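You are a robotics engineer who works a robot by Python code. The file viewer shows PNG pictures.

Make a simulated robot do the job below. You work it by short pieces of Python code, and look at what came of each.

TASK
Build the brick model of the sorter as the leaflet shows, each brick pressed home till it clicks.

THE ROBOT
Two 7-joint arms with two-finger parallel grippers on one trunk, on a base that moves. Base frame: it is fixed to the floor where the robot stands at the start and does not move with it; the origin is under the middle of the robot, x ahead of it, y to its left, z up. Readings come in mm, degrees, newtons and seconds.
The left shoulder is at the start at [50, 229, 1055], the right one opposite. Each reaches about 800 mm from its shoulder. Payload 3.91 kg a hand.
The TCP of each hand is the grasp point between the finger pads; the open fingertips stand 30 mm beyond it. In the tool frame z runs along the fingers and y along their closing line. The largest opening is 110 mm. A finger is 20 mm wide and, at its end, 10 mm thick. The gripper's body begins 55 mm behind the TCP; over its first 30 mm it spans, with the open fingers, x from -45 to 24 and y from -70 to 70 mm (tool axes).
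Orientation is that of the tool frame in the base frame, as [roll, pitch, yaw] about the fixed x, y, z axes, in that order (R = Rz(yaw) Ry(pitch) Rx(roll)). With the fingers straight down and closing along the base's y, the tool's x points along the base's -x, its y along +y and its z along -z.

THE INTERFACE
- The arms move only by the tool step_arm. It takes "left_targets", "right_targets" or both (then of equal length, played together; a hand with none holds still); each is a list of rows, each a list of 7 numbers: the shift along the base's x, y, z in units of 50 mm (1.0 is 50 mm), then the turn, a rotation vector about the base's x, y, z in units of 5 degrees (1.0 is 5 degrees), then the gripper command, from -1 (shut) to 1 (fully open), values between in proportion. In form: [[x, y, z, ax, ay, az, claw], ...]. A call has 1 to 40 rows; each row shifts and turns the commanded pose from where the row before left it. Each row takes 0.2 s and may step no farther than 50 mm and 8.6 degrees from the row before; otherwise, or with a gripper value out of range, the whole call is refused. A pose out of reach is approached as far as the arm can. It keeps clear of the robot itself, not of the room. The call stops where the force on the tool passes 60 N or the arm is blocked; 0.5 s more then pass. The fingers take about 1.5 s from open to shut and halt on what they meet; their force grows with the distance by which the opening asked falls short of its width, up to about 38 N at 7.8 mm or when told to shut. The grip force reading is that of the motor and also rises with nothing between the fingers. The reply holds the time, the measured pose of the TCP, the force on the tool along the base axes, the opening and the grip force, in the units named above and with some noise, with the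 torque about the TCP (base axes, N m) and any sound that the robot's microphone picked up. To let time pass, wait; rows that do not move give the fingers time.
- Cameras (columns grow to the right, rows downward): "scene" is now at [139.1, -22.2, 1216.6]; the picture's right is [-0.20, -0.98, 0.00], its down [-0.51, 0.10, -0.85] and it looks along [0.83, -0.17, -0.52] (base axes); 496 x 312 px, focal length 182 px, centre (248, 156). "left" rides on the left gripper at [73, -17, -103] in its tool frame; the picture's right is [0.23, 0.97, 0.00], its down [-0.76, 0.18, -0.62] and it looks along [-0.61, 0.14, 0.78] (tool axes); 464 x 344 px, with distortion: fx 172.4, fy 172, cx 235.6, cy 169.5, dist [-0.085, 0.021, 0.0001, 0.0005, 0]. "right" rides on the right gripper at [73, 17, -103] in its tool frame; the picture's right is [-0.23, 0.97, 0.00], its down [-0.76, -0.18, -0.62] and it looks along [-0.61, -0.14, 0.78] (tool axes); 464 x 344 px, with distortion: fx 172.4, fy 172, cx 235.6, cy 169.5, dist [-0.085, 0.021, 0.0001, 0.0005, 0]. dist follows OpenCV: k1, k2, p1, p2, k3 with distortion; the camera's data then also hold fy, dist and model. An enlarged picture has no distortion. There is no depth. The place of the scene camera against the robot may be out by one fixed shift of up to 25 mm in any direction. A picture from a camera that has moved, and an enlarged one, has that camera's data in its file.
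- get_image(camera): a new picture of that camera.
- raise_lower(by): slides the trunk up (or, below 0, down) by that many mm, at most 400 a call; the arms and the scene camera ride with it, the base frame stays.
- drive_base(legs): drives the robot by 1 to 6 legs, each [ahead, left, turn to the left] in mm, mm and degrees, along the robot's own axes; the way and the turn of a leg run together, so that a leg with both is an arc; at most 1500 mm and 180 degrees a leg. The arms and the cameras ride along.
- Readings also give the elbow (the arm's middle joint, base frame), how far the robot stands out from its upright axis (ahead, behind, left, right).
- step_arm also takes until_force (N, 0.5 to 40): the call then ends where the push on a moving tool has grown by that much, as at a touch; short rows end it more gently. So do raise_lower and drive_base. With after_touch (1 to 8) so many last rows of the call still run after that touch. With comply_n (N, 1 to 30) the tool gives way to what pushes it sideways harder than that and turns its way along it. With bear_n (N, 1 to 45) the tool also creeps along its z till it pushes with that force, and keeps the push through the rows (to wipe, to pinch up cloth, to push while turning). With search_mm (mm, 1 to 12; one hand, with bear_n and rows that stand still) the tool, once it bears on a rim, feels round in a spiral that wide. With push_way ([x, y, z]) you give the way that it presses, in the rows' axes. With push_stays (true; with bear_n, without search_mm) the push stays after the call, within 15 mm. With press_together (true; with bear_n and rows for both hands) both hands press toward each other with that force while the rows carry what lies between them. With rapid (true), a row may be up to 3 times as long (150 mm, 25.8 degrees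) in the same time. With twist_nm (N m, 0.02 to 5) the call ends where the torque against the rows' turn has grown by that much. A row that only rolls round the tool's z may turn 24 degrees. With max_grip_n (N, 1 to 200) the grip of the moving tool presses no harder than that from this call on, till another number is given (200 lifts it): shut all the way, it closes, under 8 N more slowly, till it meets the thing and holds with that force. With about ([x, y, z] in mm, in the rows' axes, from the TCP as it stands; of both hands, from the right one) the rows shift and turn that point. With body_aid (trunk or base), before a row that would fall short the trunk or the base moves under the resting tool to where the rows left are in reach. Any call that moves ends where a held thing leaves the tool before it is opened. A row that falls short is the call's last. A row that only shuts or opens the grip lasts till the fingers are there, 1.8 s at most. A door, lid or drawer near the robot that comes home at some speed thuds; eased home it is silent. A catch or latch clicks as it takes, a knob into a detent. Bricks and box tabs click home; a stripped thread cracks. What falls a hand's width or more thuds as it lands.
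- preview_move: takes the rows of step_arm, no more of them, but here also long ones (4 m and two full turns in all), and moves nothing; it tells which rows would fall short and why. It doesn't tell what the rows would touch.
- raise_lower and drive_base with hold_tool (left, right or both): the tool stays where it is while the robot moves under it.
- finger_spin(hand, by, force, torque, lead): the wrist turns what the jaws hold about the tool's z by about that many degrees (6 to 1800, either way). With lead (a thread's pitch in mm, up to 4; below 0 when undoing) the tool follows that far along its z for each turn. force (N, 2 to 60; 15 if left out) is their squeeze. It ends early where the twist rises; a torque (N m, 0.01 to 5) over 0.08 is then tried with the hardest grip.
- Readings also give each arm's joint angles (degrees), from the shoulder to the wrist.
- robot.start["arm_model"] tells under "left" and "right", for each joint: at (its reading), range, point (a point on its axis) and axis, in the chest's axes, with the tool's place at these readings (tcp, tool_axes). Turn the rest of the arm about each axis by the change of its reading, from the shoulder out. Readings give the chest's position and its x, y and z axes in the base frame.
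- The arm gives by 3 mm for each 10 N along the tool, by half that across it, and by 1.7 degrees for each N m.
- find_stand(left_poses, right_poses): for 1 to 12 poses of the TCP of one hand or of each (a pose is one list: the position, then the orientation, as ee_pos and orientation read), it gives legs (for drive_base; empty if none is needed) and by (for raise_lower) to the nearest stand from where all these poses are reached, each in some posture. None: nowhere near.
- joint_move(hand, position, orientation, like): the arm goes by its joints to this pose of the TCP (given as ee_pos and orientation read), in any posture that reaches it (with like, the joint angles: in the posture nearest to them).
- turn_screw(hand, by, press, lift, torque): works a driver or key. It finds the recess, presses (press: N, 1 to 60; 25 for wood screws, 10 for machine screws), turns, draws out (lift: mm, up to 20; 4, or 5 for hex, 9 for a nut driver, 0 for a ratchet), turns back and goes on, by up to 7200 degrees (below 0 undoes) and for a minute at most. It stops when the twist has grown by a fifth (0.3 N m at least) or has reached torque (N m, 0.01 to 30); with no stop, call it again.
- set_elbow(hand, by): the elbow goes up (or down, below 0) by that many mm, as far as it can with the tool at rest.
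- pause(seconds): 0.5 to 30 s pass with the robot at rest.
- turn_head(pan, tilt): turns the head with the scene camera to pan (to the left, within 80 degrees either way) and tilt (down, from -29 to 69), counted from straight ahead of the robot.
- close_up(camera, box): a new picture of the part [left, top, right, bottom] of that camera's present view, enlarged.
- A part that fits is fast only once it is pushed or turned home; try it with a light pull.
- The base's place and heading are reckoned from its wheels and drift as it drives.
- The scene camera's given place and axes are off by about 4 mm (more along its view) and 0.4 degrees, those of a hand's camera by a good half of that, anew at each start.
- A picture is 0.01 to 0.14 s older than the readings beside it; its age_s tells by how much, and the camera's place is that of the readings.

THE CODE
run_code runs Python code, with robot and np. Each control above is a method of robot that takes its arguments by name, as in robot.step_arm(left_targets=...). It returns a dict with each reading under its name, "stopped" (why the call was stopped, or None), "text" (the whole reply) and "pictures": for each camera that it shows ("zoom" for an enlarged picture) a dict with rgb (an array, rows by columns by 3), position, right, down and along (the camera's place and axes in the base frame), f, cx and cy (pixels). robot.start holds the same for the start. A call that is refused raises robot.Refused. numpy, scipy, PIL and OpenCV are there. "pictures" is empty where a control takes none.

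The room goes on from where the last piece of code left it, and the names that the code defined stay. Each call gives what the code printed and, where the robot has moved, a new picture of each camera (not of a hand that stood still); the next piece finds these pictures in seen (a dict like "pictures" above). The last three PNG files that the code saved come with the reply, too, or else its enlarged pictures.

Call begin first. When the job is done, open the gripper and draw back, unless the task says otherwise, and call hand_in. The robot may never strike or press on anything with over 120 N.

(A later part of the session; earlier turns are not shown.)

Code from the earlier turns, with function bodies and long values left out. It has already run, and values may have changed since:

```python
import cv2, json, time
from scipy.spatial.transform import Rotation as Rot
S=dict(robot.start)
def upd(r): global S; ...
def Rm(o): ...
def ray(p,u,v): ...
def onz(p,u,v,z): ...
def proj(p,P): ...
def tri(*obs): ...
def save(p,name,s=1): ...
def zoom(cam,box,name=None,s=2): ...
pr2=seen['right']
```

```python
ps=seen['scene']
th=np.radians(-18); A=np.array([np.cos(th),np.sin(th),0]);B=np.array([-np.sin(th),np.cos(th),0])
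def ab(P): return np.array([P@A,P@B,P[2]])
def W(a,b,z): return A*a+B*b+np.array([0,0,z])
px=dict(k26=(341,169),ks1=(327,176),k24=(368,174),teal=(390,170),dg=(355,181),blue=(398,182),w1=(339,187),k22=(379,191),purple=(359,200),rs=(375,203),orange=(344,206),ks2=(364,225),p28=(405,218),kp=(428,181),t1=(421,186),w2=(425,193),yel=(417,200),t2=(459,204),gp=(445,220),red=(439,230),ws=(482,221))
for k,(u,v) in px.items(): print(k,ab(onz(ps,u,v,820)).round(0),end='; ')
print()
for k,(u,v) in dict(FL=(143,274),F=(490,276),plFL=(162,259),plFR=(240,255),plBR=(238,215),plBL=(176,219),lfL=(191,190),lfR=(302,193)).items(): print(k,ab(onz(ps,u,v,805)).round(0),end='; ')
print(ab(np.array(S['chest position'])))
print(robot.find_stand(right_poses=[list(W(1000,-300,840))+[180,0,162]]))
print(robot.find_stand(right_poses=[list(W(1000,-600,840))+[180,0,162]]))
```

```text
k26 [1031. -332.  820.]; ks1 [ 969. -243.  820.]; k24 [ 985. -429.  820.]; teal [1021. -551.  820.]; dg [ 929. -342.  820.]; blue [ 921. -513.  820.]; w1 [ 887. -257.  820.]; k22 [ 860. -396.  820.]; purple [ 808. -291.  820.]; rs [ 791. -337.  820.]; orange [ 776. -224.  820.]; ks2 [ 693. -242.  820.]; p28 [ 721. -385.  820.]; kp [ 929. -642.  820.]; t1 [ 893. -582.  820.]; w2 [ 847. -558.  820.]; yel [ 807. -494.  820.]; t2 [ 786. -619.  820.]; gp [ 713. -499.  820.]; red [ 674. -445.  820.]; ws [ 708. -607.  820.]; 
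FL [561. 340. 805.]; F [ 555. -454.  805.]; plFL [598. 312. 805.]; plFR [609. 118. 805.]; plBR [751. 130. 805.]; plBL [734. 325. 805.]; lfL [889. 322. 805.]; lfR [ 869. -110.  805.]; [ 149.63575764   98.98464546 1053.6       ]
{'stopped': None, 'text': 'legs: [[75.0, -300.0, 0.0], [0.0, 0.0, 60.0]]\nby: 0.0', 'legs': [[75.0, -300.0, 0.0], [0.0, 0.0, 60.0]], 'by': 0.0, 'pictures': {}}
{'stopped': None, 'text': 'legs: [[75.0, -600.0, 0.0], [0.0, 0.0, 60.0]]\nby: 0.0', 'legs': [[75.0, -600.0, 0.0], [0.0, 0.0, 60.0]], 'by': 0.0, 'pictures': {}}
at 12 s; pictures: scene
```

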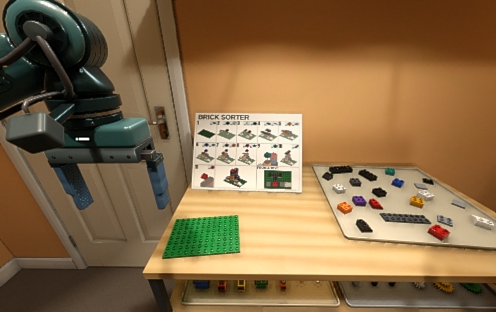

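```python
GRIP={'left':1.0,'right':1.0}
def gw(w): return float(np.clip(w/55.0-1,-1,1))
def pose(h='right'): return np.array(S[h+'_ee_pos'],float),Rm(S[h+'_orientation'])
def Rdown(yaw): return Rm([180,0,yaw])
def rows_to(p0,R0,p1,R1,g,vs=40,ws=7.5,nmin=1):
    d=np.array(p1,float)-p0; rv=Rot.from_matrix(R1@R0.T).as_rotvec(degrees=True)
    n=int(max(nmin,np.ceil(np.linalg.norm(d)/vs),np.ceil(np.linalg.norm(rv)/ws)))
    return [list(map(float,np.r_[d/n/50,rv/n/5,g])) for _ in range(n)]
def extra(r):
    keys=('t:','left_','right_','trunk','robot x','stands','chest','head pan','at ')
    return [l for l in r['text'].split('\n') if not l.startswith(keys) and 'joints allow a turn' not in l]
def brief(r,h='right'):
    print('t',S['t'],h,'pos',S[h+'_ee_pos'],'ab',ab(np.array(S[h+'_ee_pos'])).round(1),'ori',S[h+'_orientation'],'F',S[h+'_contact_force'],'w',S[h+'_gripper_width'],'gf',S[h+'_grip_force'],'J',S[h+'_joint angles'],'stopped:',r['stopped'],extra(r))
def step(h,rows,**kw):
    r=None
    for i in range(0,len(rows),40):
        r=upd(robot.step_arm(**{h+'_targets':rows[i:i+40]},**kw))
        GRIP[h]=rows[min(i+39,len(rows)-1)][6]
        if r['stopped']: break
    return r
def goto(h,p=None,R=None,g=None,vs=40,ws=7.5,nmin=1,quiet=False,**kw):
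    p0,R0=pose(h)
    if p is None:p=p0
    if R is None:R=R0
    if g is None:g=GRIP[h]
    r=step(h,rows_to(p0,R0,p,R,g,vs,ws,nmin),**kw)
    if not quiet or r['stopped'] or extra(r): brief(r,h)
    return r
r=step('right',[[0,0,0,0,0,-1.5,1]]*20); brief(r)
p=robot.get_image(camera='right')['pictures']['right']; save(p,'a.png',2)
```

```text
t 16.9 right pos [354.5, -389.8, 1129.9] ab [ 457.6 -261.2 1129.9] ori [-179.8, 0.0, 11.8] F [0.4, 0.2, -0.4] w 110.0 gf 0.0 J [170.7, 67.1, -132.9, 107.4, -53.8, 114.6, 7.4] stopped: None []
at 17 s; pictures: scene, right, a.png
```

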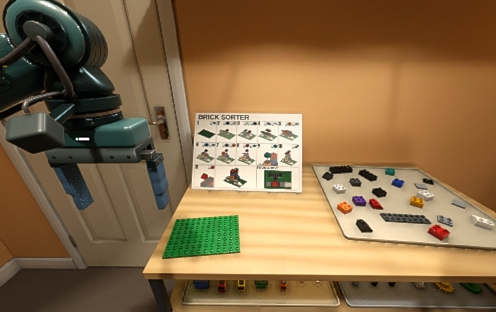

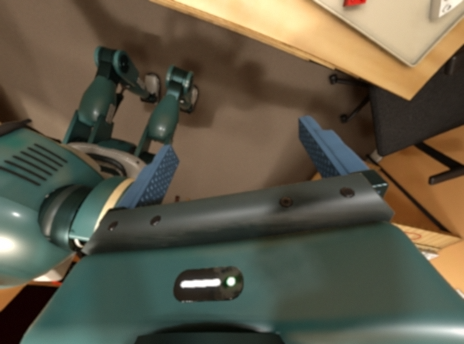

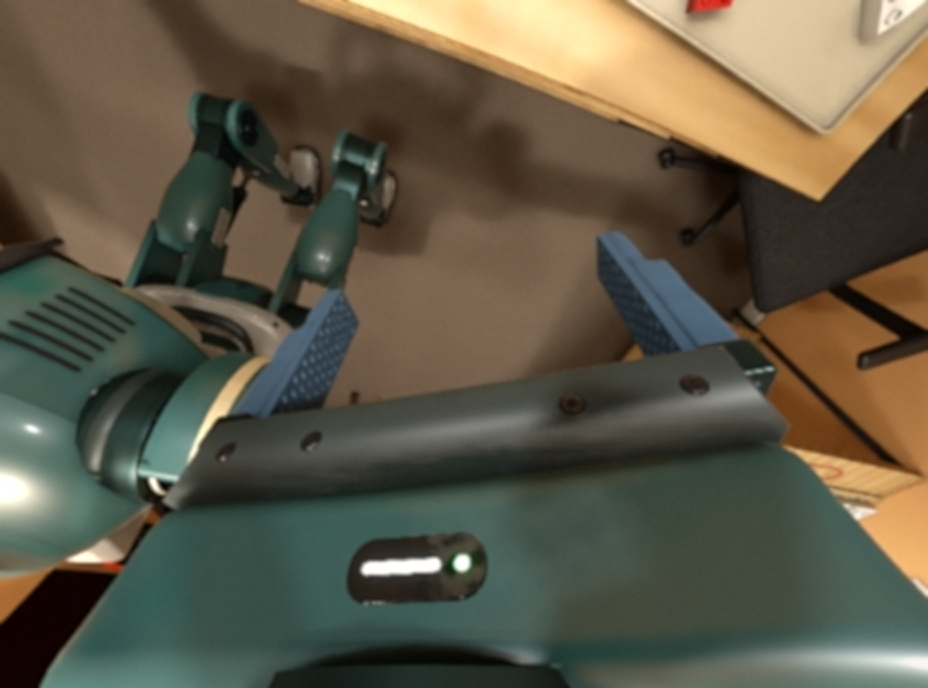

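```python
p3=seen['right']
def moved(p,frm,to):
    def T(s):
        return Rot.from_euler('z',s[2],degrees=True).as_matrix(),np.array([s[0],s[1],0])
    R0,t0=T(frm);R1,t1=T(to);Rr=R1@R0.T
    q=dict(p);q['position']=Rr@(np.array(p['position'])-t0)+t1
    for k in('right','down','along'):q[k]=Rr@np.array(p[k])
    return q
q2=moved(pr2,[-0.1,-1.5,-0.2],[0,0,0]); q3=moved(p3,S['robot x, y, heading'],[0,0,0])
print('knee',tri((q2,286,19),(q3,180,67)))
print('rfoot',onz(q3,198,88,20),onz(q3,190,112,20),'lfoot',onz(q3,152,73,20))
print('chair wheels',[ab(onz(p3,u,v,30)).round() for u,v in[(333,78),(344,118)]], 'seat',[ab(onz(p3,u,v,480)).round() for u,v in[(369,85),(378,155)]],'tableFR',ab(onz(p3,410,100,805)))
AM=robot.start['arm_model']
def fk(h,q,full=False):
    m=AM[h];R=np.eye(3);t=np.zeros(3);pts=[];axs=[]
    for i in range(7):
        a=R@np.array(m['axis'][i]);pt=R@np.array(m['point'][i])+t
        pts.append(pt);axs.append(a)
        Ri=Rot.from_rotvec(a/np.linalg.norm(a)*np.radians(q[i]-m['at'][i])).as_matrix()
        t=Ri@(t-pt)+pt;R=Ri@R
    P=R@np.array(m['tcp'])+t;Rt=R@np.array(m['tool_axes']).T
    return (P,Rt,pts,axs) if full else (P,Rt)
P,Rt=fk('right',S['right_joint angles']);C=np.array(S['chest axes'])
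print(C@P+np.array(S['chest position']),C.T@P+np.array(S['chest position']),S['right_ee_pos'])
print(S['chest axes'],S['chest position'],S['stands out'])
```

```text
knee (array([ 215.96248628, -137.64315273,  409.21136088]), [4.2, 4.2])
rfoot [  43.66149266 -169.36749237   20.        ] [-135.76725561 -141.34247745   20.        ] lfoot [ 56.41601279 134.17447692  20.        ]
chair wheels [array([ 517., -895.,   30.]), array([  309., -1138.,    30.])] seat [array([ 549., -812.,  480.]), array([  276., -1125.,   480.])] tableFR [ 546.2851326  -693.44519446  805.        ]
[ 577.14482511 -198.85084708 1129.13455262] [ 354.54352253 -389.48483042 1129.13455262] [354.5, -389.8, 1129.9]
[[0.9509, -0.3094, 0.0], [0.3094, 0.9509, 0.0], [0.0, 0.0, 1.0]] [172.9, 47.9, 1053.6] [416.0, 295.0, 507.0, 579.0]
at 17 s; pictures: none, as the robot has not moved
```

```python
rough={k:ab(onz(ps,u,v,820)) for k,(u,v) in px.items()}
lo=np.array(AM['right']['range'])[:,0];hi=np.array(AM['right']['range'])[:,1]
def ik(h,P,R,q0,marg=6,it=80):
    q=np.array(q0,float)
    for _ in range(it):
        Pc,Rc,pts,axs=fk(h,q,True)
        e=np.r_[(P-Pc)/300,Rot.from_matrix(R@Rc.T).as_rotvec()]
        if np.linalg.norm(e)<2e-3: return q,True
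        J=np.array([np.r_[np.cross(a,Pc-p)/300,a] for a,p in zip(axs,pts)]).T
        for _2 in range(3):
            dq=J.T@np.linalg.solve(J@J.T+0.002*np.eye(6),e)
            bad=((q<=lo+marg)&(dq<0))|((q>=hi-marg)&(dq>0))
            if not bad.any():break
            J[:,bad]=0
        dq=np.degrees(dq);dq*=min(1,15/np.abs(dq).max())
        q=np.clip(q+dq,lo+marg,hi-marg)
    return q,False
def test(a0,b0,psi,dz,pts):
    Rz=Rot.from_euler('z',psi,degrees=True).as_matrix();out={}
    for k,v in pts.items():
        P=Rz.T@(np.array([v[0],v[1],v[2]])-np.array([a0,b0,1055+dz]))
        az=np.degrees(np.arctan2(P[1]+229,P[0]-50))
        ok=False
        for q0 in ([60,40,-60,80,-60,80,-90],[20,70,-20,40,-60,90,-90],[90,110,-90,30,-60,90,-90],[-30,60,20,40,-60,90,-90]):
            q,ok=ik('right',P,Rdown(180+az),q0)
            if ok:break
        out[k]=(ok,q.round())
    return out
pts={k:[v[0],v[1],845] for k,v in rough.items() if k!='purple'}
pts.update(pl1=[640,290,850],pl2=[710,260,1000],pl3=[640,140,850])
for st in[(270,-200,60,0),(290,-220,75,0),(320,-260,90,0),(320,-260,90,50),(320,-260,90,-30)]:
    o=test(*st,pts);print(st,[k for k,v in o.items() if not v[0]])
    print({k:o[k][1].tolist() for k in('pl1','pl2','k26','teal','ks2','ws')})
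P=[list(W(*pts[k]))+[180,0,162] for k in('pl1','pl2','k26','teal','ks2','ws','kp')]
print(robot.find_stand(right_poses=P))
```

```text
(270, -200, 60, 0) ['ks2', 'p28', 'yel', 'gp', 'red', 'ws']
{'pl1': [85.0, 6.0, -82.0, 44.0, -99.0, 92.0, -158.0], 'pl2': [100.0, 11.0, -81.0, 38.0, -93.0, 105.0, -160.0], 'k26': [51.0, 98.0, -65.0, 63.0, -79.0, 81.0, -149.0], 'teal': [58.0, 103.0, -92.0, 32.0, -58.0, 79.0, -166.0], 'ks2': [-60.0, 57.0, 65.0, 138.0, -96.0, 104.0, -110.0], 'ws': [-60.0, 10.0, 101.0, 107.0, -115.0, 109.0, -133.0]}
(290, -220, 75, 0) ['k22', 'rs', 'orange', 'ks2', 'p28', 'w2', 'yel', 't2', 'gp', 'red', 'ws']
{'pl1': [82.0, 29.0, -78.0, 66.0, -100.0, 95.0, -147.0], 'pl2': [101.0, 36.0, -83.0, 63.0, -88.0, 106.0, -147.0], 'k26': [54.0, 121.0, -89.0, 72.0, -61.0, 68.0, -148.0], 'teal': [72.0, 123.0, -114.0, 37.0, -52.0, 76.0, -165.0], 'ks2': [-60.0, 28.0, 74.0, 138.0, -101.0, 109.0, -112.0], 'ws': [-60.0, -6.0, 113.0, 103.0, -117.0, 109.0, -136.0]}
code14:16: RuntimeWarning: divide by zero encountered in scalar divide
  dq=np.degrees(dq);dq*=min(1,15/np.abs(dq).max())
(320, -260, 90, 0) ['dg', 'blue', 'w1', 'k22', 'rs', 'orange', 'ks2', 'p28', 'kp', 't1', 'w2', 'yel', 't2', 'gp', 'red', 'ws']
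{'pl1': [78.0, 46.0, -74.0, 75.0, -100.0, 96.0, -142.0], 'pl2': [104.0, 54.0, -86.0, 73.0, -86.0, 106.0, -141.0], 'k26': [53.0, 138.0, -107.0, 79.0, -49.0, 59.0, -151.0], 'teal': [71.0, 141.0, -128.0, 43.0, -41.0, 71.0, -166.0], 'ks2': [-60.0, 2.0, 85.0, 138.0, -104.0, 109.0, -117.0], 'ws': [-60.0, -17.0, 122.0, 95.0, -119.0, 109.0, -138.0]}
(320, -260, 90, 50) ['orange', 'ks2', 'p28', 'kp', 'gp', 'red', 'ws']
{'pl1': [74.0, 46.0, -75.0, 74.0, -102.0, 90.0, -143.0], 'pl2': [91.0, 55.0, -76.0, 76.0, -93.0, 105.0, -140.0], 'k26': [60.0, 134.0, -113.0, 77.0, -54.0, 55.0, -149.0], 'teal': [79.0, 139.0, -133.0, 40.0, -43.0, 68.0, -166.0], 'ks2': [-60.0, 2.0, 76.0, 138.0, -113.0, 107.0, -116.0], 'ws': [-56.0, -17.0, 121.0, 94.0, -123.0, 109.0, -140.0]}
(320, -260, 90, -30) ['ks1', 'k24', 'teal', 'dg', 'blue', 'w1', 'k22', 'orange', 'ks2', 'p28', 'kp', 't1', 'w2', 'yel', 't2', 'gp', 'red', 'ws']
{'pl1': [81.0, 46.0, -73.0, 75.0, -99.0, 99.0, -142.0], 'pl2': [111.0, 52.0, -92.0, 70.0, -83.0, 108.0, -143.0], 'k26': [59.0, 141.0, -100.0, 79.0, -58.0, 68.0, -147.0], 'teal': [-60.0, 39.0, 131.0, 51.0, -152.0, 109.0, -166.0], 'ks2': [-60.0, 2.0, 90.0, 138.0, -100.0, 109.0, -117.0], 'ws': [-60.0, -17.0, 124.0, 96.0, -118.0, 109.0, -138.0]}
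{'stopped': None, 'text': 'legs: None\nby: None', 'legs': None, 'by': None, 'pictures': {}}
at 17 s; pictures: scene
```

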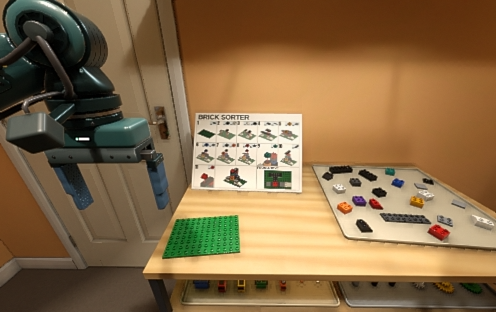

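```python
ps0=robot.start['pictures']['scene']
for n,s,h in[('sh1L',(558,686),(1097,381)),('sh1R',(1416,782),(357,305)),('sh2L',(583,765),(1031,334)),('sh2R',(1322,862),(421,268)),('top L',(504,565),(1235,463))]:
    X,e=tri((ps0,s[0]/3,s[1]/3),(pr2,h[0]/3,h[1]/3));print(n,ab(X).round(),e)
r=step('right',[[0,0,0,0,0,1.5,1]]*20)
r=goto('right',W(560,-130,1030),Rdown(162))
r=upd(robot.drive_base(legs=[[60,-40,20]]));print(r['text'])
print(ab(np.r_[S['robot x, y, heading'][:2],0]))
```

```text
sh1L [576. 322. 580.] [3.8, 3.8]
sh1R [ 536. -646.  632.] [0.6, 0.6]
sh2L [574. 316. 399.] [2.6, 2.6]
sh2R [ 540. -654.  444.] [0.4, 0.4]
top L [567. 340. 800.] [4.1, 4.1]
t 23.3 right pos [492.1, -296.1, 1030.0] ab [ 559.5 -129.5 1030. ] ori [179.9, -0.1, 162.1] F [-0.6, 0.0, -0.4] w 110.0 gf 0.0 J [138.8, 47.7, -121.0, 106.6, -58.3, 89.3, -130.3] stopped: None []
t: 24.8
left_ee_pos: [590.7, 198.5, 1056.4]
left_orientation: [180.0, 0.0, -178.5]
left_contact_force: [-0.5, -0.6, 0.7]
left_moment: [0.0, 0.05, -0.02]
left_gripper_width: 110.1
left_grip_force: 0.1
left_joint angles: [103.0, 46.0, -67.6, 111.4, -68.2, 115.3, -107.8]
left_elbow: [482.6, 443.8, 1111.7]
right_ee_pos: [640.0, -218.3, 1029.4]
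right_orientation: [179.9, 0.0, -178.4]
right_contact_force: [0.3, -1.0, -0.5]
right_moment: [0.02, -0.02, 0.02]
right_gripper_width: 110.0
right_grip_force: 0.1
right_joint angles: [138.9, 47.8, -121.0, 106.7, -58.3, 89.2, -130.3]
right_elbow: [440.2, -441.6, 1214.6]
trunk travel left (down, up): [-274.0, 229.0]
robot x, y, heading: [224.7, 2.0, 1.6]
stands out: [458.0, 295.0, 507.0, 519.0]
chest position: [224.0, -1.8, 1054.7]
chest axes: [[0.9996, 0.0273, 0.0], [-0.0273, 0.9996, -0.0001], [0.0, 0.0001, 1.0]]
head pan, tilt: [-0.1, 25.0]
[213.08436522  71.33823167   0.        ]
at 25 s; pictures: scene, right, left
```

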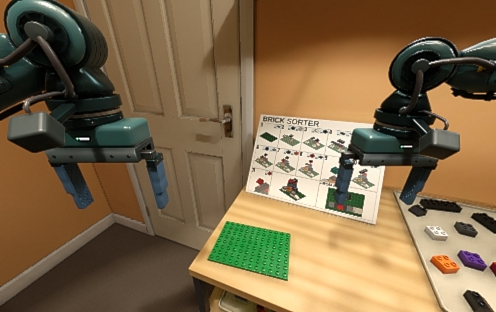

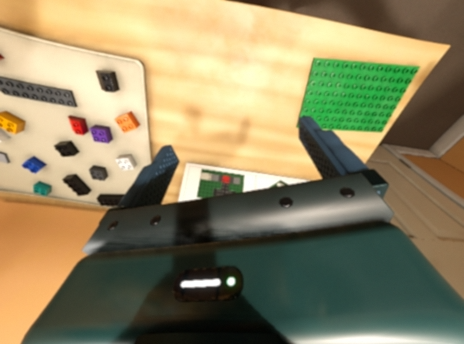

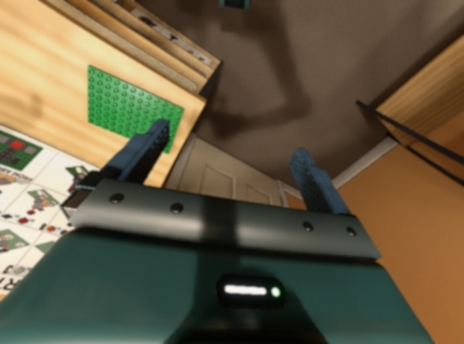

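```python
r=goto('left',np.array([520,360,1030.]),None)
r=upd(robot.turn_head(pan=0,tilt=38))
r=goto('right',W(675,215,960),Rdown(167))
r=goto('right',W(690,215,900),Rdown(167))
def look(h,P,size,name=None,s=2):
    # enlarged picture round a point of the room; size = width of the box in px
    p=robot.get_image(camera=h)['pictures'][h]
    u,v=proj(p,P)[0];H,Wd=p['rgb'].shape[:2];w=size;hh=size*H/Wd
    l=np.clip(u-w/2,0,Wd-w);t=np.clip(v-hh/2,0,H-hh)
    return zoom(h,[l,t,l+w,t+hh],name,s)
z=look('right',W(675,220,805),240,'a.png');print({k:v for k,v in z.items() if k!='rgb'})
z=look('right',W(675,220,805),80,'b.png');print({k:v for k,v in z.items() if k!='rgb'})
```

```text
t 26.3 left pos [520.3, 361.3, 1031.9] ab [ 383.2  504.4 1031.9] ori [-179.8, 0.0, -178.4] F [-0.7, -0.4, 0.4] w 110.1 gf 0.1 J [117.9, 81.9, -84.2, 122.3, -67.1, 115.3, -134.2] stopped: None []
t 29.1 right pos [708.9, -6.6, 961.4] ab [676.2 212.8 961.4] ori [-179.8, -0.4, 166.9] F [0.3, -0.2, -1.4] w 110.0 gf 0.0 J [121.2, 9.3, -117.3, 80.0, -54.8, 77.3, -106.4] stopped: None []
t 30.0 right pos [721.5, -7.4, 898.5] ab [688.5 215.9 898.5] ori [-180.0, 0.2, 167.0] F [0.0, 0.2, -0.7] w 110.0 gf 0.0 J [115.5, 8.4, -121.2, 80.2, -58.8, 70.4, -106.2] stopped: None []
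{'position': array([653.1,  25.3, 999.1]), 'right': array([4.410e-01, 8.975e-01, 3.000e-04]), 'down': array([ 0.7001, -0.3441,  0.6256]), 'along': array([ 0.5617, -0.2756, -0.7801]), 'f': 306.3, 'cx': 227.6, 'cy': 301.8, 'age_s': 0.042}
{'position': array([653.1,  25.3, 999.1]), 'right': array([4.410e-01, 8.975e-01, 3.000e-04]), 'down': array([ 0.7001, -0.3441,  0.6256]), 'along': array([ 0.5617, -0.2756, -0.7801]), 'f': 968.4, 'cx': 218.2, 'cy': 554.3, 'age_s': 0.042}
at 30 s; pictures: scene, right, left, a.png, b.png
```

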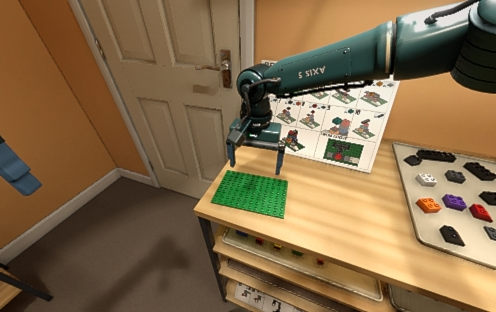

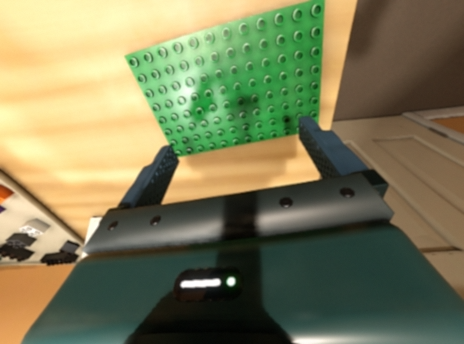

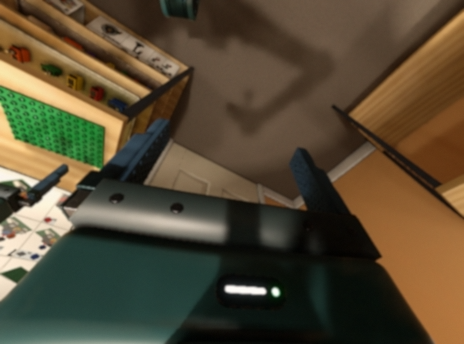

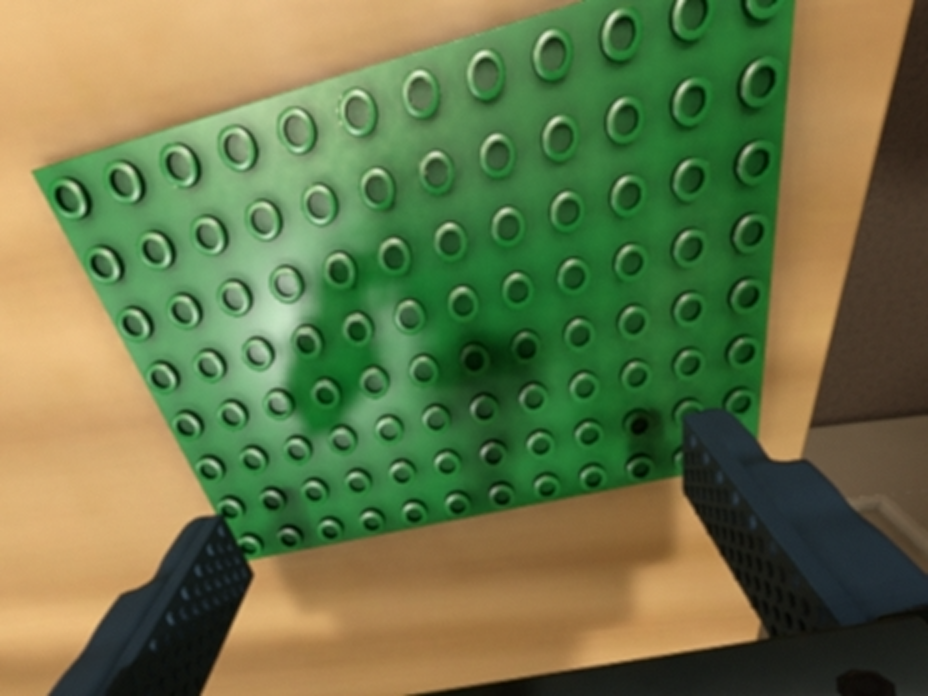

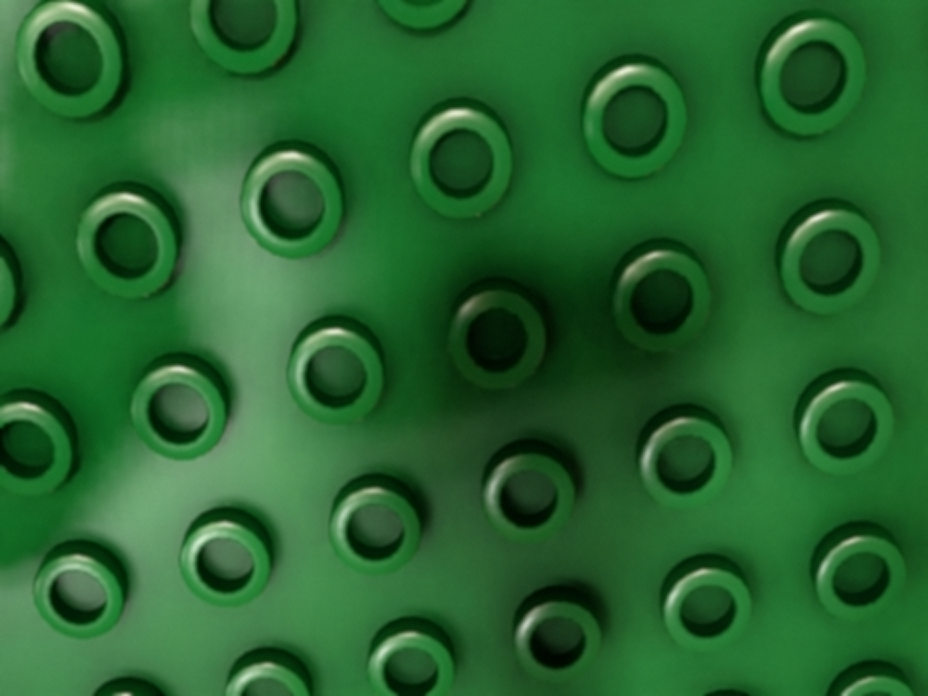

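```python
def still(h,n=3):
    return step(h,[[0,0,0,0,0,0,GRIP[h]]]*n)
def shot(h,P,size,name=None,s=2):
    z=look(h,P,size,name,s); z=dict(z); z['tcp'],z['Rt']=pose(h); return z
cal=[]
PC=W(675,220,808)
for yaw,dz,off in[(207,900,25),(167,880,30),(167,950,20),(122,900,25),(77,880,30),(77,950,20),(32,900,25),(-13,890,25)]:
    R=Rdown(yaw);p=PC-R[:,0]*off;p[2]=dz
    goto('right',p,R,quiet=True);r=still('right')
    cal.append(shot('right',PC,220 if dz<940 else 170));print(yaw,S['right_ee_pos'],S['right_orientation'],S['right_joint angles'])
    c=cal[-1];print('  cam in tool',(c['Rt'].T@(c['position']-c['tcp'])).round(2),(c['Rt'].T@c['along']).round(4))
save(np.vstack([np.hstack([c['rgb'] for c in cal[:3]]),np.hstack([c['rgb'] for c in cal[3:6]]),np.hstack([c['rgb'] for c in cal[5:8]])]),'a.png')
```

```text
207 [732.8, 12.5, 901.1] [180.0, 0.1, -153.2] [110.4, 6.0, -115.0, 73.4, -63.2, 75.4, -145.9]
  cam in tool [  71.98   16.84 -101.73] [-0.6073 -0.1406  0.782 ]
167 [738.6, -5.5, 880.5] [180.0, 0.1, 167.5] [112.0, 6.7, -121.4, 74.8, -59.8, 70.6, -109.2]
  cam in tool [  72.65   17.55 -102.53] [-0.6076 -0.143   0.7812]
167 [732.2, -5.3, 948.9] [180.0, 0.1, 167.0] [118.2, 7.7, -118.2, 74.6, -55.9, 77.1, -109.5]
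  cam in tool [  74.79   17.07 -101.03] [-0.6065 -0.1418  0.7823]
122 [720.6, -18.2, 899.4] [179.9, -0.1, 121.5] [119.8, 7.5, -127.5, 81.3, -52.5, 66.3, -64.4]
  cam in tool [  72.3    17.05 -104.24] [-0.6072 -0.1372  0.7826]
77 [704.6, -30.4, 881.0] [179.7, -0.1, 77.5] [119.5, 10.0, -128.1, 87.7, -56.0, 63.1, -16.5]
  cam in tool [  74.36   16.36 -103.09] [-0.6081 -0.1409  0.7813]
77 [705.9, -18.0, 949.4] [-179.8, 0.0, 77.0] [124.2, 9.9, -123.0, 83.5, -51.4, 72.3, -18.1]
  cam in tool [  71.24   17.07 -101.46] [-0.6071 -0.1412  0.7819]
32 [688.8, -12.2, 900.2] [179.9, 0.1, 31.8] [123.9, 7.0, -129.1, 89.0, -50.6, 62.8, 29.6]
  cam in tool [  73.25   17.82 -101.5 ] [-0.6074 -0.1418  0.7816]
-13 [685.1, 7.1, 889.5] [179.9, 0.3, -12.9] [123.3, 3.3, -129.9, 87.4, -48.9, 61.1, 75.2]
  cam in tool [  72.77   17.45 -102.95] [-0.606  -0.1411  0.7828]
at 49 s; pictures: scene, right, a.png
```

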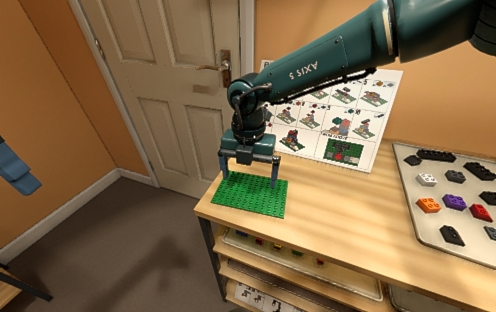

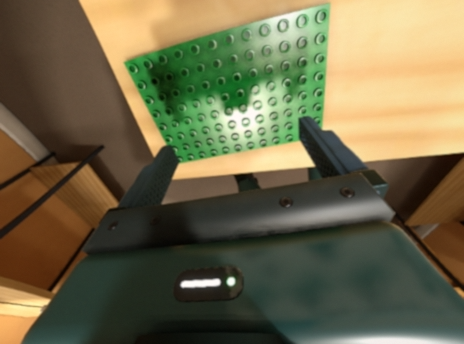

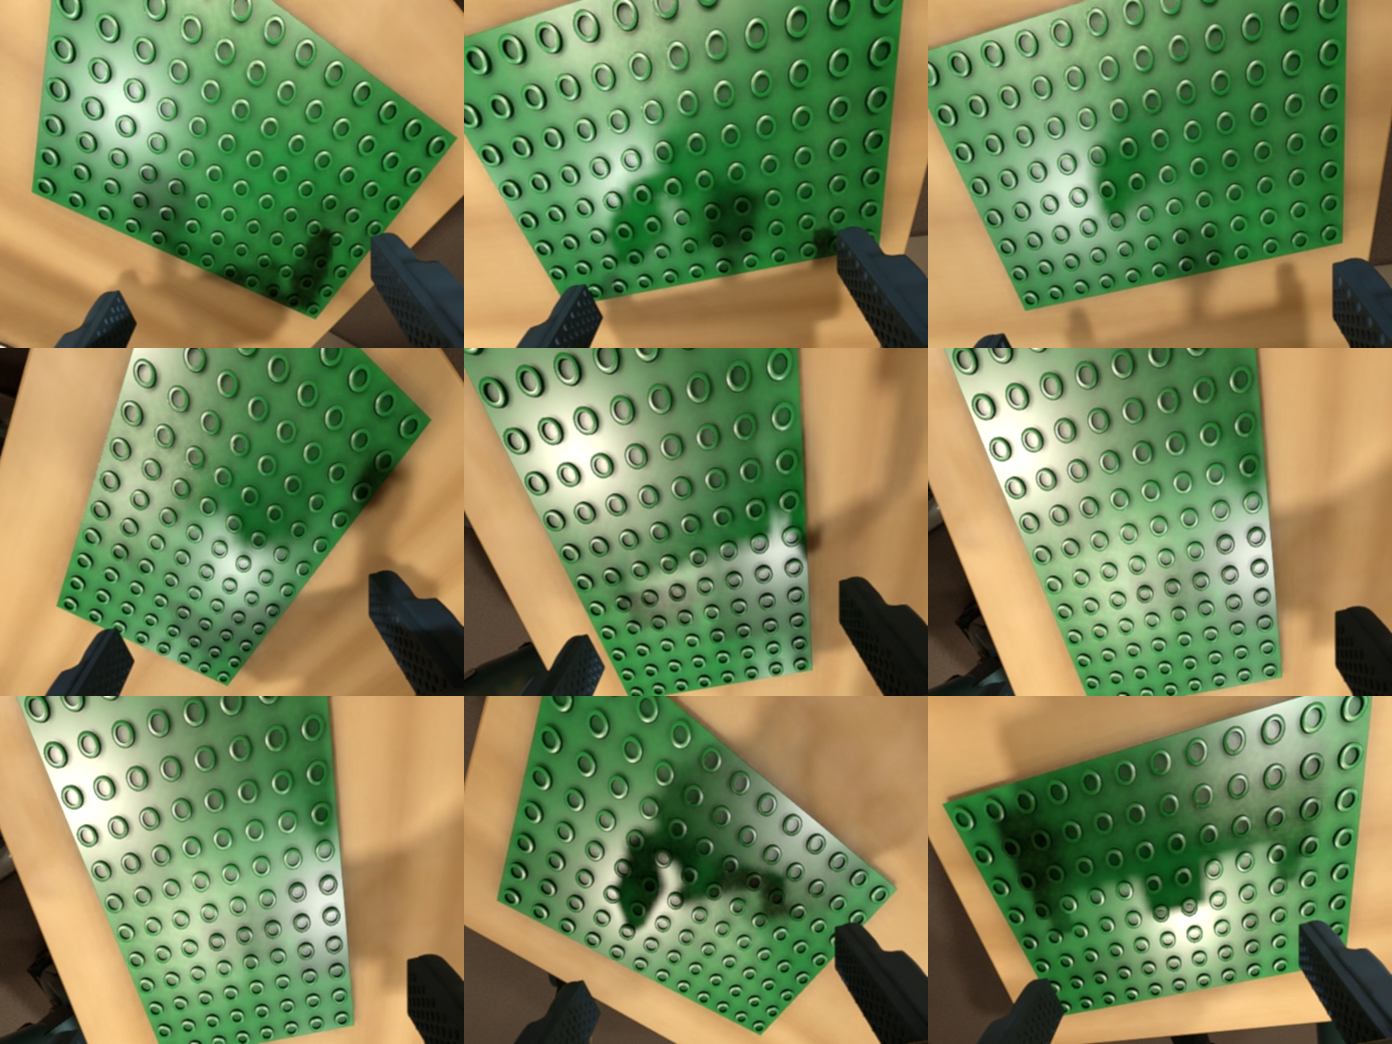

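```python
goto('right',PC+np.array([0,0,80])-Rdown(77)[:,0]*25,Rdown(77),quiet=True)
L=[]
for i in range(14):
    r=upd(robot.pause(seconds=0.5))
    g=robot.close_up(camera='right',box=[190,40,290,114]);p=g['pictures']['zoom']
    gray=cv2.cvtColor(p['rgb'],cv2.COLOR_RGB2GRAY).astype(np.float32)
    if i==0:g0=gray;print([k for k in g.keys()])
    sh,_=cv2.phaseCorrelate(g0,gray)
    print(S['t'],S['right_ee_pos'],S['right_orientation'],S['chest position'],p['position'],np.round(sh,1),round(p['f']))
```

```text
['stopped', 'text', '4.31 times; it has an f, cx and cy of its own', 'pictures']
52.3 [703.2, -24.3, 888.1] [-179.7, -0.1, 76.8] [224.3, -2.2, 1052.8] [737.2  43.2 991.1] [0. 0.] 743
52.8 [703.2, -24.2, 888.1] [-179.7, -0.1, 76.8] [224.3, -2.2, 1052.8] [737.2  43.2 991.1] [0.2 0.2] 743
53.3 [703.2, -24.2, 888.1] [-179.7, -0.1, 76.8] [224.3, -2.2, 1052.8] [737.2  43.2 991.2] [0.2 0.2] 743
53.9 [703.2, -24.3, 888.1] [-179.7, -0.1, 76.8] [224.3, -2.2, 1052.8] [737.2  43.2 991.2] [0.1 0.1] 743
54.4 [703.2, -24.3, 888.1] [-179.7, -0.1, 76.8] [224.3, -2.2, 1052.8] [737.2  43.1 991.2] [-0.   0.1] 743
54.9 [703.2, -24.3, 888.1] [-179.7, -0.1, 76.8] [224.3, -2.2, 1052.8] [737.2  43.1 991.2] [-0.   0.1] 743
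55.4 [703.2, -24.3, 888.1] [-179.7, -0.1, 76.8] [224.3, -2.2, 1052.8] [737.2  43.2 991.2] [0.  0.1] 743
55.9 [703.2, -24.3, 888.1] [-179.7, -0.1, 76.8] [224.3, -2.2, 1052.8] [737.2  43.2 991.2] [0.  0.1] 743
56.4 [703.2, -24.3, 888.1] [-179.7, -0.1, 76.8] [224.3, -2.2, 1052.8] [737.2  43.2 991.2] [0.  0.1] 743
56.9 [703.2, -24.3, 888.1] [-179.7, -0.1, 76.8] [224.3, -2.2, 1052.8] [737.2  43.2 991.2] [0.  0.1] 743
57.4 [703.2, -24.3, 888.1] [-179.7, -0.1, 76.8] [224.3, -2.2, 1052.8] [737.2  43.2 991.2] [0.  0.1] 743
57.9 [703.2, -24.3, 888.1] [-179.7, -0.1, 76.8] [224.3, -2.2, 1052.8] [737.2  43.2 991.2] [0.  0.1] 743
58.4 [703.2, -24.3, 888.1] [-179.7, -0.1, 76.8] [224.3, -2.2, 1052.8] [737.2  43.2 991.2] [0.  0.1] 743
59.0 [703.2, -24.3, 888.1] [-179.7, -0.1, 76.8] [224.3, -2.2, 1052.8] [737.2  43.2 991.2] [0.  0.1] 743
at 59 s; pictures: scene, right, 107_zoom.png, 109_zoom.png, 111_zoom.png
```

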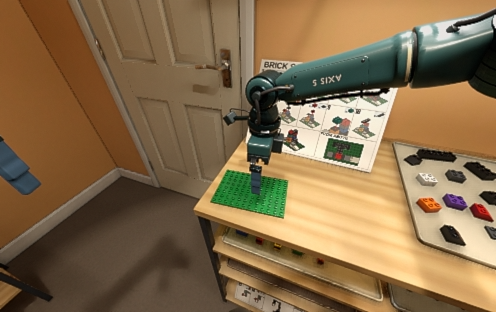

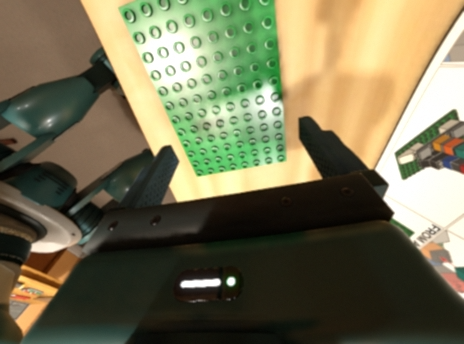

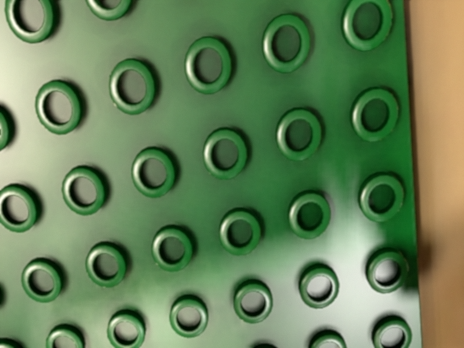

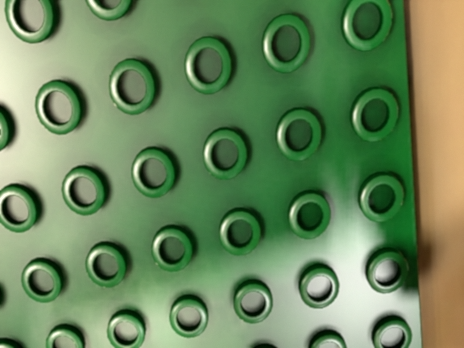

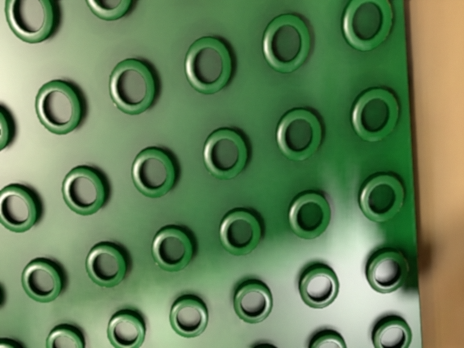

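```python
from scipy import ndimage as ndi
from scipy.optimize import least_squares, minimize
def rect(p,c,z,half,res=0.2,yaw=0):
    # top view: picture right = axis e1 (yaw), picture up = e2
    n=int(2*half[0]/res),int(2*half[1]/res)
    e1=np.array([np.cos(np.radians(yaw)),np.sin(np.radians(yaw)),0]);e2=np.array([-e1[1],e1[0],0])
    X,Y=np.meshgrid((np.arange(n[0])-n[0]/2)*res,-(np.arange(n[1])-n[1]/2)*res)
    P=np.array([c[0],c[1],z])+X[...,None]*e1+Y[...,None]*e2
    uv=proj(p,P.reshape(-1,3)).reshape(n[1],n[0],2).astype(np.float32)
    im=cv2.remap(p['rgb'],uv[...,0],uv[...,1],cv2.INTER_CUBIC)
    return im,P
ims=[rect(c,PC,810,(115,80),0.35,-103)[0] for c in cal]
save(np.vstack([np.hstack(ims[0:2]),np.hstack([ims[4],ims[7]])]),'a.png')
```

```text
at 59 s; pictures: a.png
```

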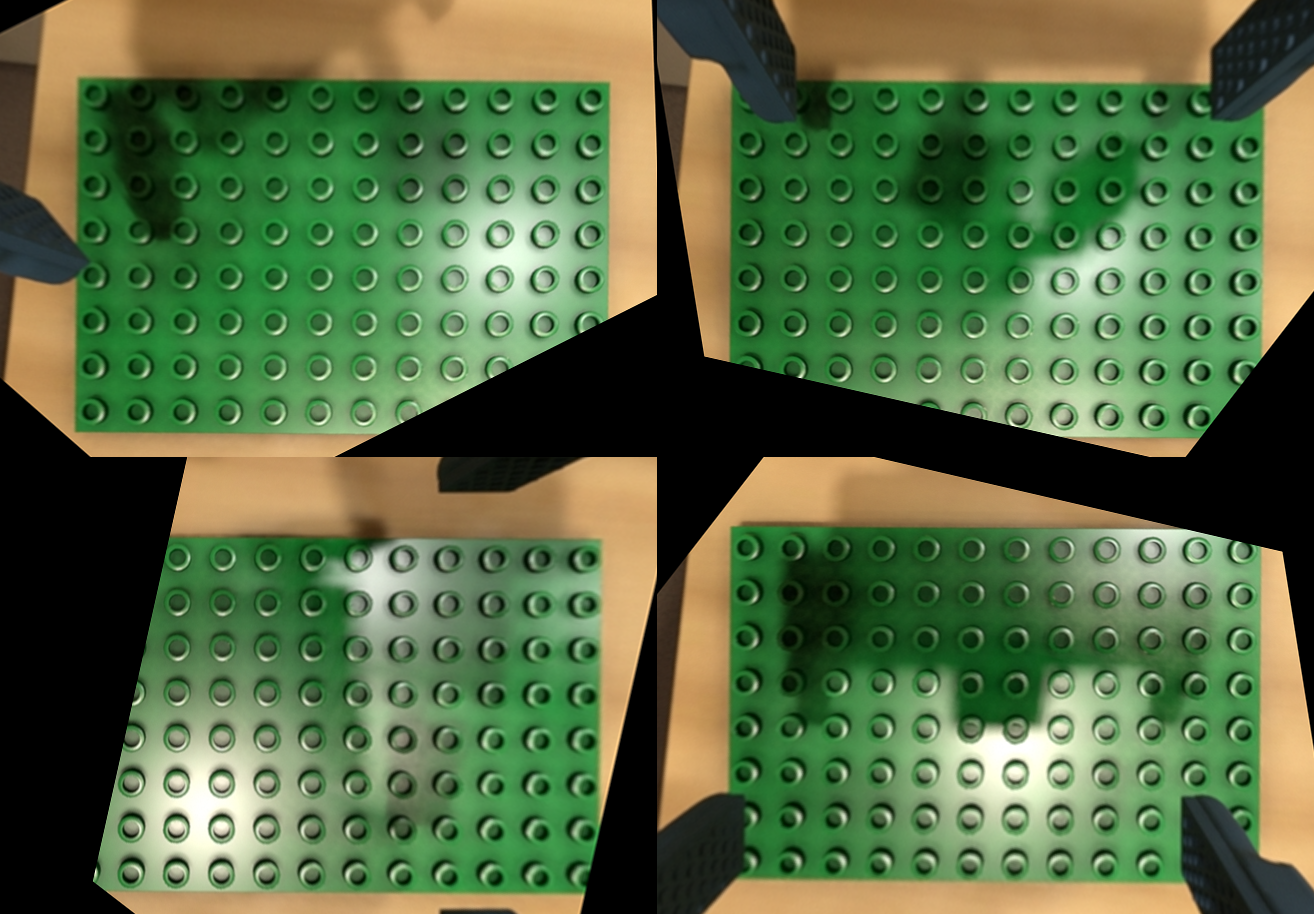

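```python
def ringresp(im,res,radii=(3.0,4.7),sig=0.25):
    f=np.log(im.astype(np.float32)+12)
    f=cv2.GaussianBlur(f,(0,0),max(0.6,sig/res))
    gx=cv2.Sobel(f,cv2.CV_32F,1,0,ksize=3)/8/res;gy=cv2.Sobel(f,cv2.CV_32F,0,1,ksize=3)/8/res
    out=np.zeros(im.shape[:2],np.float32);N=32
    for t in np.arange(N)*2*np.pi/N:
        c,s=np.cos(t),np.sin(t)
        rad=np.sqrt(((gx*c+gy*s)**2).sum(2));tan=np.sqrt(((-gx*s+gy*c)**2).sum(2))
        g=np.sqrt(rad+0.01)-np.sqrt(tan+0.01)
        for r in radii:
            M=np.float32([[1,0,r*c/res],[0,1,r*s/res]])
            out+=cv2.warpAffine(g,M,g.shape[::-1],flags=cv2.INTER_LINEAR|cv2.WARP_INVERSE_MAP)
    return out/N/len(radii)
def peak(Rr,i,j,w):
    i0,j0=int(round(i)),int(round(j))
    if i0-w<1 or j0-w<1 or i0+w>=Rr.shape[0]-1 or j0+w>=Rr.shape[1]-1:return None
    s=Rr[i0-w:i0+w+1,j0-w:j0+w+1];a,b=np.unravel_index(s.argmax(),s.shape);a+=i0-w;b+=j0-w
    def sub(m,c,p):
        d=m-2*c+p
        return 0 if d>=0 else float(np.clip(0.5*(m-p)/d,-1,1))
    return a+sub(Rr[a-1,b],Rr[a,b],Rr[a+1,b]),b+sub(Rr[a,b-1],Rr[a,b],Rr[a,b+1]),Rr[a,b]
def E(yaw):
    return np.array([np.cos(np.radians(yaw)),np.sin(np.radians(yaw)),0]),np.array([-np.sin(np.radians(yaw)),np.cos(np.radians(yaw)),0])
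e1,e2=E(-103);PC2=PC+4*e1-8.5*e2
im,P=rect(cal[1],PC2,807.5,(100,70),0.2,-103)
for r in np.arange(2.2,5.6,0.2):
    Rr=ringresp(im,0.2,(r,));print(round(r,1),round(float(np.mean([peak(Rr,350-(j-3.5)*80,500+(i-5.5)*80,12)[2] for i in range(3,9) for j in range(2,6)])),3),end='; ')
```

```text
2.2 0.454; 2.4 0.543; 2.6 0.63; 2.8 0.701; 3.0 0.719; 3.2 0.649; 3.4 0.563; 3.6 0.578; 3.8 0.63; 4.0 0.628; 4.2 0.575; 4.4 0.576; 4.6 0.573; 4.8 0.517; 5.0 0.471; 5.2 0.452; 5.4 0.411;
at 59 s; pictures: none, as the robot has not moved
```

```python
def studs(p,c,z,yaw,w=3.0,res=0.2,ij=None):
    im,P=rect(p,c,z,(104,72),res,yaw);Rr=ringresp(im,res,(2.95,4.55));e1,e2=E(yaw);out=[]
    H,Wd=p['rgb'].shape[:2]
    for i in range(12):
        for j in range(8):
            if ij is not None and (i,j) not in ij: continue
            k=peak(Rr,im.shape[0]/2-(j-3.5)*16/res,im.shape[1]/2+(i-5.5)*16/res,int(w/res))
            if k is None: continue
            X=np.array([c[0],c[1],z])+(k[1]-im.shape[1]/2)*res*e1-(k[0]-im.shape[0]/2)*res*e2
            uv=proj(p,X)[0]
            if k[2]>0.3 and 14<uv[0]<Wd-14 and 14<uv[1]<H-14: out.append((i,j,uv[0],uv[1],k[2]))
    return np.array(out)
obs=[studs(c,PC2,807.5,-103) for c in cal];print([len(o) for o in obs])
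def camR(p): 
    M=np.c_[p['right'],p['down'],p['along']];u,s,vt=np.linalg.svd(M);return u@vt
def withpose(p,pos,Rc):
    q=dict(p);q['position']=pos;q['right'],q['down'],q['along']=Rc[:,0],Rc[:,1],Rc[:,2];return q
Rc0=Rot.from_matrix([c['Rt'].T@camR(c) for c in cal]).mean().as_matrix();tc0=np.mean([c['Rt'].T@(c['position']-c['tcp']) for c in cal],0)
def corr(c,x,mode):
    dR=Rot.from_rotvec(np.radians(x[3:6])).as_matrix()
    if mode=='cam': Rc=camR(c);return withpose(c,c['position']+Rc@x[:3],Rc@dR)
    Rc=c['Rt']@Rc0;return withpose(c,c['tcp']+c['Rt']@tc0+Rc@x[:3],Rc@dR)
def grid(o,pl,pitch=16):
    e1,e2=E(pl[3]);return pl[:3]+np.outer((o[:,0]-5.5)*pitch,e1)+np.outer((o[:,1]-3.5)*pitch,e2)
for mode in('cam','tcp'):
    def res(x): return np.concatenate([(proj(corr(c,x,mode),grid(o,x[6:10],x[10]))-o[:,2:4]).ravel() for c,o in zip(cal,obs)])
    s=least_squares(res,np.r_[np.zeros(6),PC2[:2],807.5,-103,16],loss='soft_l1',f_scale=0.5)
    print(mode,s.x.round(3),'rms',np.sqrt(np.mean(s.fun**2)),np.median(abs(s.fun)))
    for c,o in zip(cal,obs):
        q=corr(c,s.x,mode);t=least_squares(lambda y:(proj(q,grid(o,y,s.x[10]))-o[:,2:4]).ravel(),s.x[6:10],loss='soft_l1',f_scale=0.5)
        print('   ',(t.x-s.x[6:10]).round(2),np.median(abs(t.fun)).round(2))
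    if mode=='cam':xc=s.x.copy()
    else: xt=s.x.copy()
print(tc0)
```

```text
[87, 81, 88, 86, 79, 79, 91, 92]
cam [ -1.064 -57.831  69.399  -0.741   2.448  -3.988 700.489  -1.52  720.182
 -98.757  15.846] rms 1.616271442433275 0.8200432429164408
    [ 0.57  0.38  0.48 -0.05] 0.25
    [ 0.19 -0.01  0.94 -0.03] 0.25
    [-1.05  0.02  0.47  0.06] 0.22
    [-0.41  0.35  0.72  0.02] 0.46
    [-0.53  0.24 -0.83  0.1 ] 0.43
    [-0.57 -1.86  0.46 -0.06] 0.4
    [ 0.74  0.22 -0.23  0.07] 0.27
    [-0.09 -0.19  0.13  0.1 ] 0.34
tcp [-1.78400e+00 -2.19630e+01  2.51510e+01  4.90000e-02  3.96200e+00
 -6.52000e+00  7.00267e+02 -1.98600e+00  7.68571e+02 -9.57520e+01
  1.64960e+01] rms 1.3769632170689816 0.6355819652766144
    [-0.43 -0.01  0.72 -0.11] 0.26
    [-0.17 -0.08  1.66  0.01] 0.31
    [ 0.44 -0.15 -0.35  0.08] 0.24
    [-0.99  0.12 -1.15 -0.23] 0.5
    [-0.39 -1.52 -1.32  0.  ] 0.48
    [ 0.14  0.01 -1.   -0.02] 0.45
    [0.33 0.25 0.14 0.04] 0.34
    [-0.25  0.11 -0.11  0.13] 0.41
[  72.91656477   17.15136503 -102.31541092]
at 59 s; pictures: none, as the robot has not moved
```

```python
def res(x): return np.concatenate([(proj(corr(c,x,m),grid(o,x[6:10],16))-o[:,2:4]).ravel()/10 for c,o in zip(cal,obs) for m in('cam','tcp')]+[x[:3]/1.5,x[3:6]/0.25])
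s=least_squares(res,np.r_[np.zeros(6),PC2[:2],807.5,-103]);XC=s.x[:6].copy();PL=s.x[6:10].copy();print(s.x.round(2))
def pnp(p,o,pl):
    # true camera pose, given the plate's pose
    def f(y): 
        q=withpose(p,p['position']+y[:3],Rot.from_rotvec(np.radians(y[3:])).as_matrix()@camR(p))
        return (proj(q,grid(o,pl))-o[:,2:4]).ravel()
    t=least_squares(f,np.zeros(6),loss='soft_l1',f_scale=0.5);y=t.x
    return withpose(p,p['position']+y[:3],Rot.from_rotvec(np.radians(y[3:])).as_matrix()@camR(p)),np.median(abs(t.fun))
Rc1=Rc0@Rot.from_rotvec(np.radians(XC[3:6])).as_matrix();tc1=np.array([73,17,-103.])+Rc0@XC[:3]
def tool_from_cam(q):
    Rt=camR(q)@Rc1.T;return q['position']-Rt@tc1,Rt
log=[];cmd=np.zeros(3)
for d in[(0,0,0),(0,0,-20),(0,0,20),(2,0,0),(-2,0,0),(0,0.5,0),(0,0.5,0),(0,-1,0),(0,0,40),(0,0,-40),(20,0,0),(-20,0,0),(0,0,0)]:
    cmd+=d
    step('right',[[d[0]/100,d[1]/100,d[2]/100,0,0,0,1]]*2+[[0,0,0,0,0,0,1]]*2)
    c=shot('right',PC,200);o=studs(corr(c,XC,'cam'),PL[:3],PL[2],PL[3]);q,e=pnp(corr(c,XC,'cam'),o,PL);T,Rt=tool_from_cam(q)
    if not log:T0=T
    log.append(c)
    Tc,_=tool_from_cam(corr(c,XC,'cam'))
    print(cmd,'true-cmd',(T-T0-cmd).round(2),'read-true',(c['tcp']-T).round(2),'camread-true',(Tc-T).round(2),'ori',Rot.from_matrix(Rt).as_euler('xyz',degrees=True).round(2),S['right_orientation'],round(e,2))
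```

```text
[ 1.6300e+00  3.9000e-01  4.2000e-01 -1.0000e-02 -7.0000e-02 -1.1000e-01
  7.0019e+02 -7.2000e-01  8.0747e+02 -1.0337e+02]
[0. 0. 0.] true-cmd [0. 0. 0.] read-true [ 0.45 -0.01 -0.71] camread-true [ 0.74  0.65 -0.67] ori [178.94  -0.3   76.83] [-179.7, -0.1, 76.8] 0.53
[  0.   0. -20.] true-cmd [ 1.19  0.13 -1.  ] read-true [-0.44  0.96  0.89] camread-true [ 0.95 -0.2   0.37] ori [ 1.7929e+02 -5.0000e-02  7.6830e+01] [-179.7, -0.1, 76.8] 0.4
[0. 0. 0.] true-cmd [-0.06 -0.78 -1.05] read-true [ 1.21 -0.73 -0.06] camread-true [ 1.74 -0.08 -0.17] ori [178.84  -0.18  76.82] [-179.7, -0.1, 76.8] 0.48
[2. 0. 0.] true-cmd [-0.14  0.11 -1.36] read-true [1.39 0.58 1.05] camread-true [ 1.45  0.38 -0.74] ori [179.04  -0.22  76.84] [-179.7, -0.1, 76.8] 0.42
[0. 0. 0.] true-cmd [-0.07 -1.64 -0.8 ] read-true [ 1.82  0.33 -1.41] camread-true [ 2.11  0.78 -1.34] ori [178.81  -0.7   76.81] [-179.8, -0.1, 76.8] 0.63
[0.  0.5 0. ] true-cmd [-0.22 -1.6  -1.17] read-true [ 1.87 -0.11 -1.24] camread-true [ 2.13  0.31 -1.23] ori [178.77  -0.4   76.83] [-179.7, -0.1, 76.8] 0.51
[0. 1. 0.] true-cmd [ 0.03 -0.86 -0.32] read-true [0.92 0.25 0.41] camread-true [ 0.48  0.89 -0.43] ori [178.93  -0.23  76.81] [-179.7, -0.1, 76.8] 0.52
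[0. 0. 0.] true-cmd [-0.15 -1.17 -0.16] read-true [1.3  0.86 0.75] camread-true [1.66 1.12 0.09] ori [178.82  -0.42  76.83] [-179.7, -0.1, 76.8] 0.59
[ 0.  0. 40.] true-cmd [-1.45 -1.7  -0.63] read-true [ 2.9  -0.01  0.02] camread-true [2.19 0.13 0.26] ori [178.96  -0.36  76.84] [-179.7, -0.1, 76.8] 0.39
[0. 0. 0.] true-cmd [-0.37 -2.89 -2.96] read-true [-0.87  2.38  0.45] camread-true [ 0.35  2.85 -0.04] ori [-179.98   -0.93   76.83] [-179.7, -0.1, 76.8] 0.5
[20.  0.  0.] true-cmd [ 0.32 -1.14 -2.1 ] read-true [0.53 1.13 1.09] camread-true [-0.07  0.97  0.53] ori [179.84  -0.28  76.81] [-179.7, -0.1, 76.8] 0.34
[0. 0. 0.] true-cmd [-1.09 -2.34 -0.03] read-true [ 1.44  1.63 -1.58] camread-true [ 1.93  1.82 -0.33] ori [178.84  -1.18  76.85] [-179.8, -0.1, 76.8] 0.72
[0. 0. 0.] true-cmd [-0.73 -1.3  -0.68] read-true [ 1.18  0.59 -0.93] camread-true [1.56 0.83 0.32] ori [178.93  -0.38  76.8 ] [-179.7, -0.1, 76.8] 0.58
at 71 s; pictures: scene, 145_zoom.png, 148_zoom.png, 151_zoom.png
```

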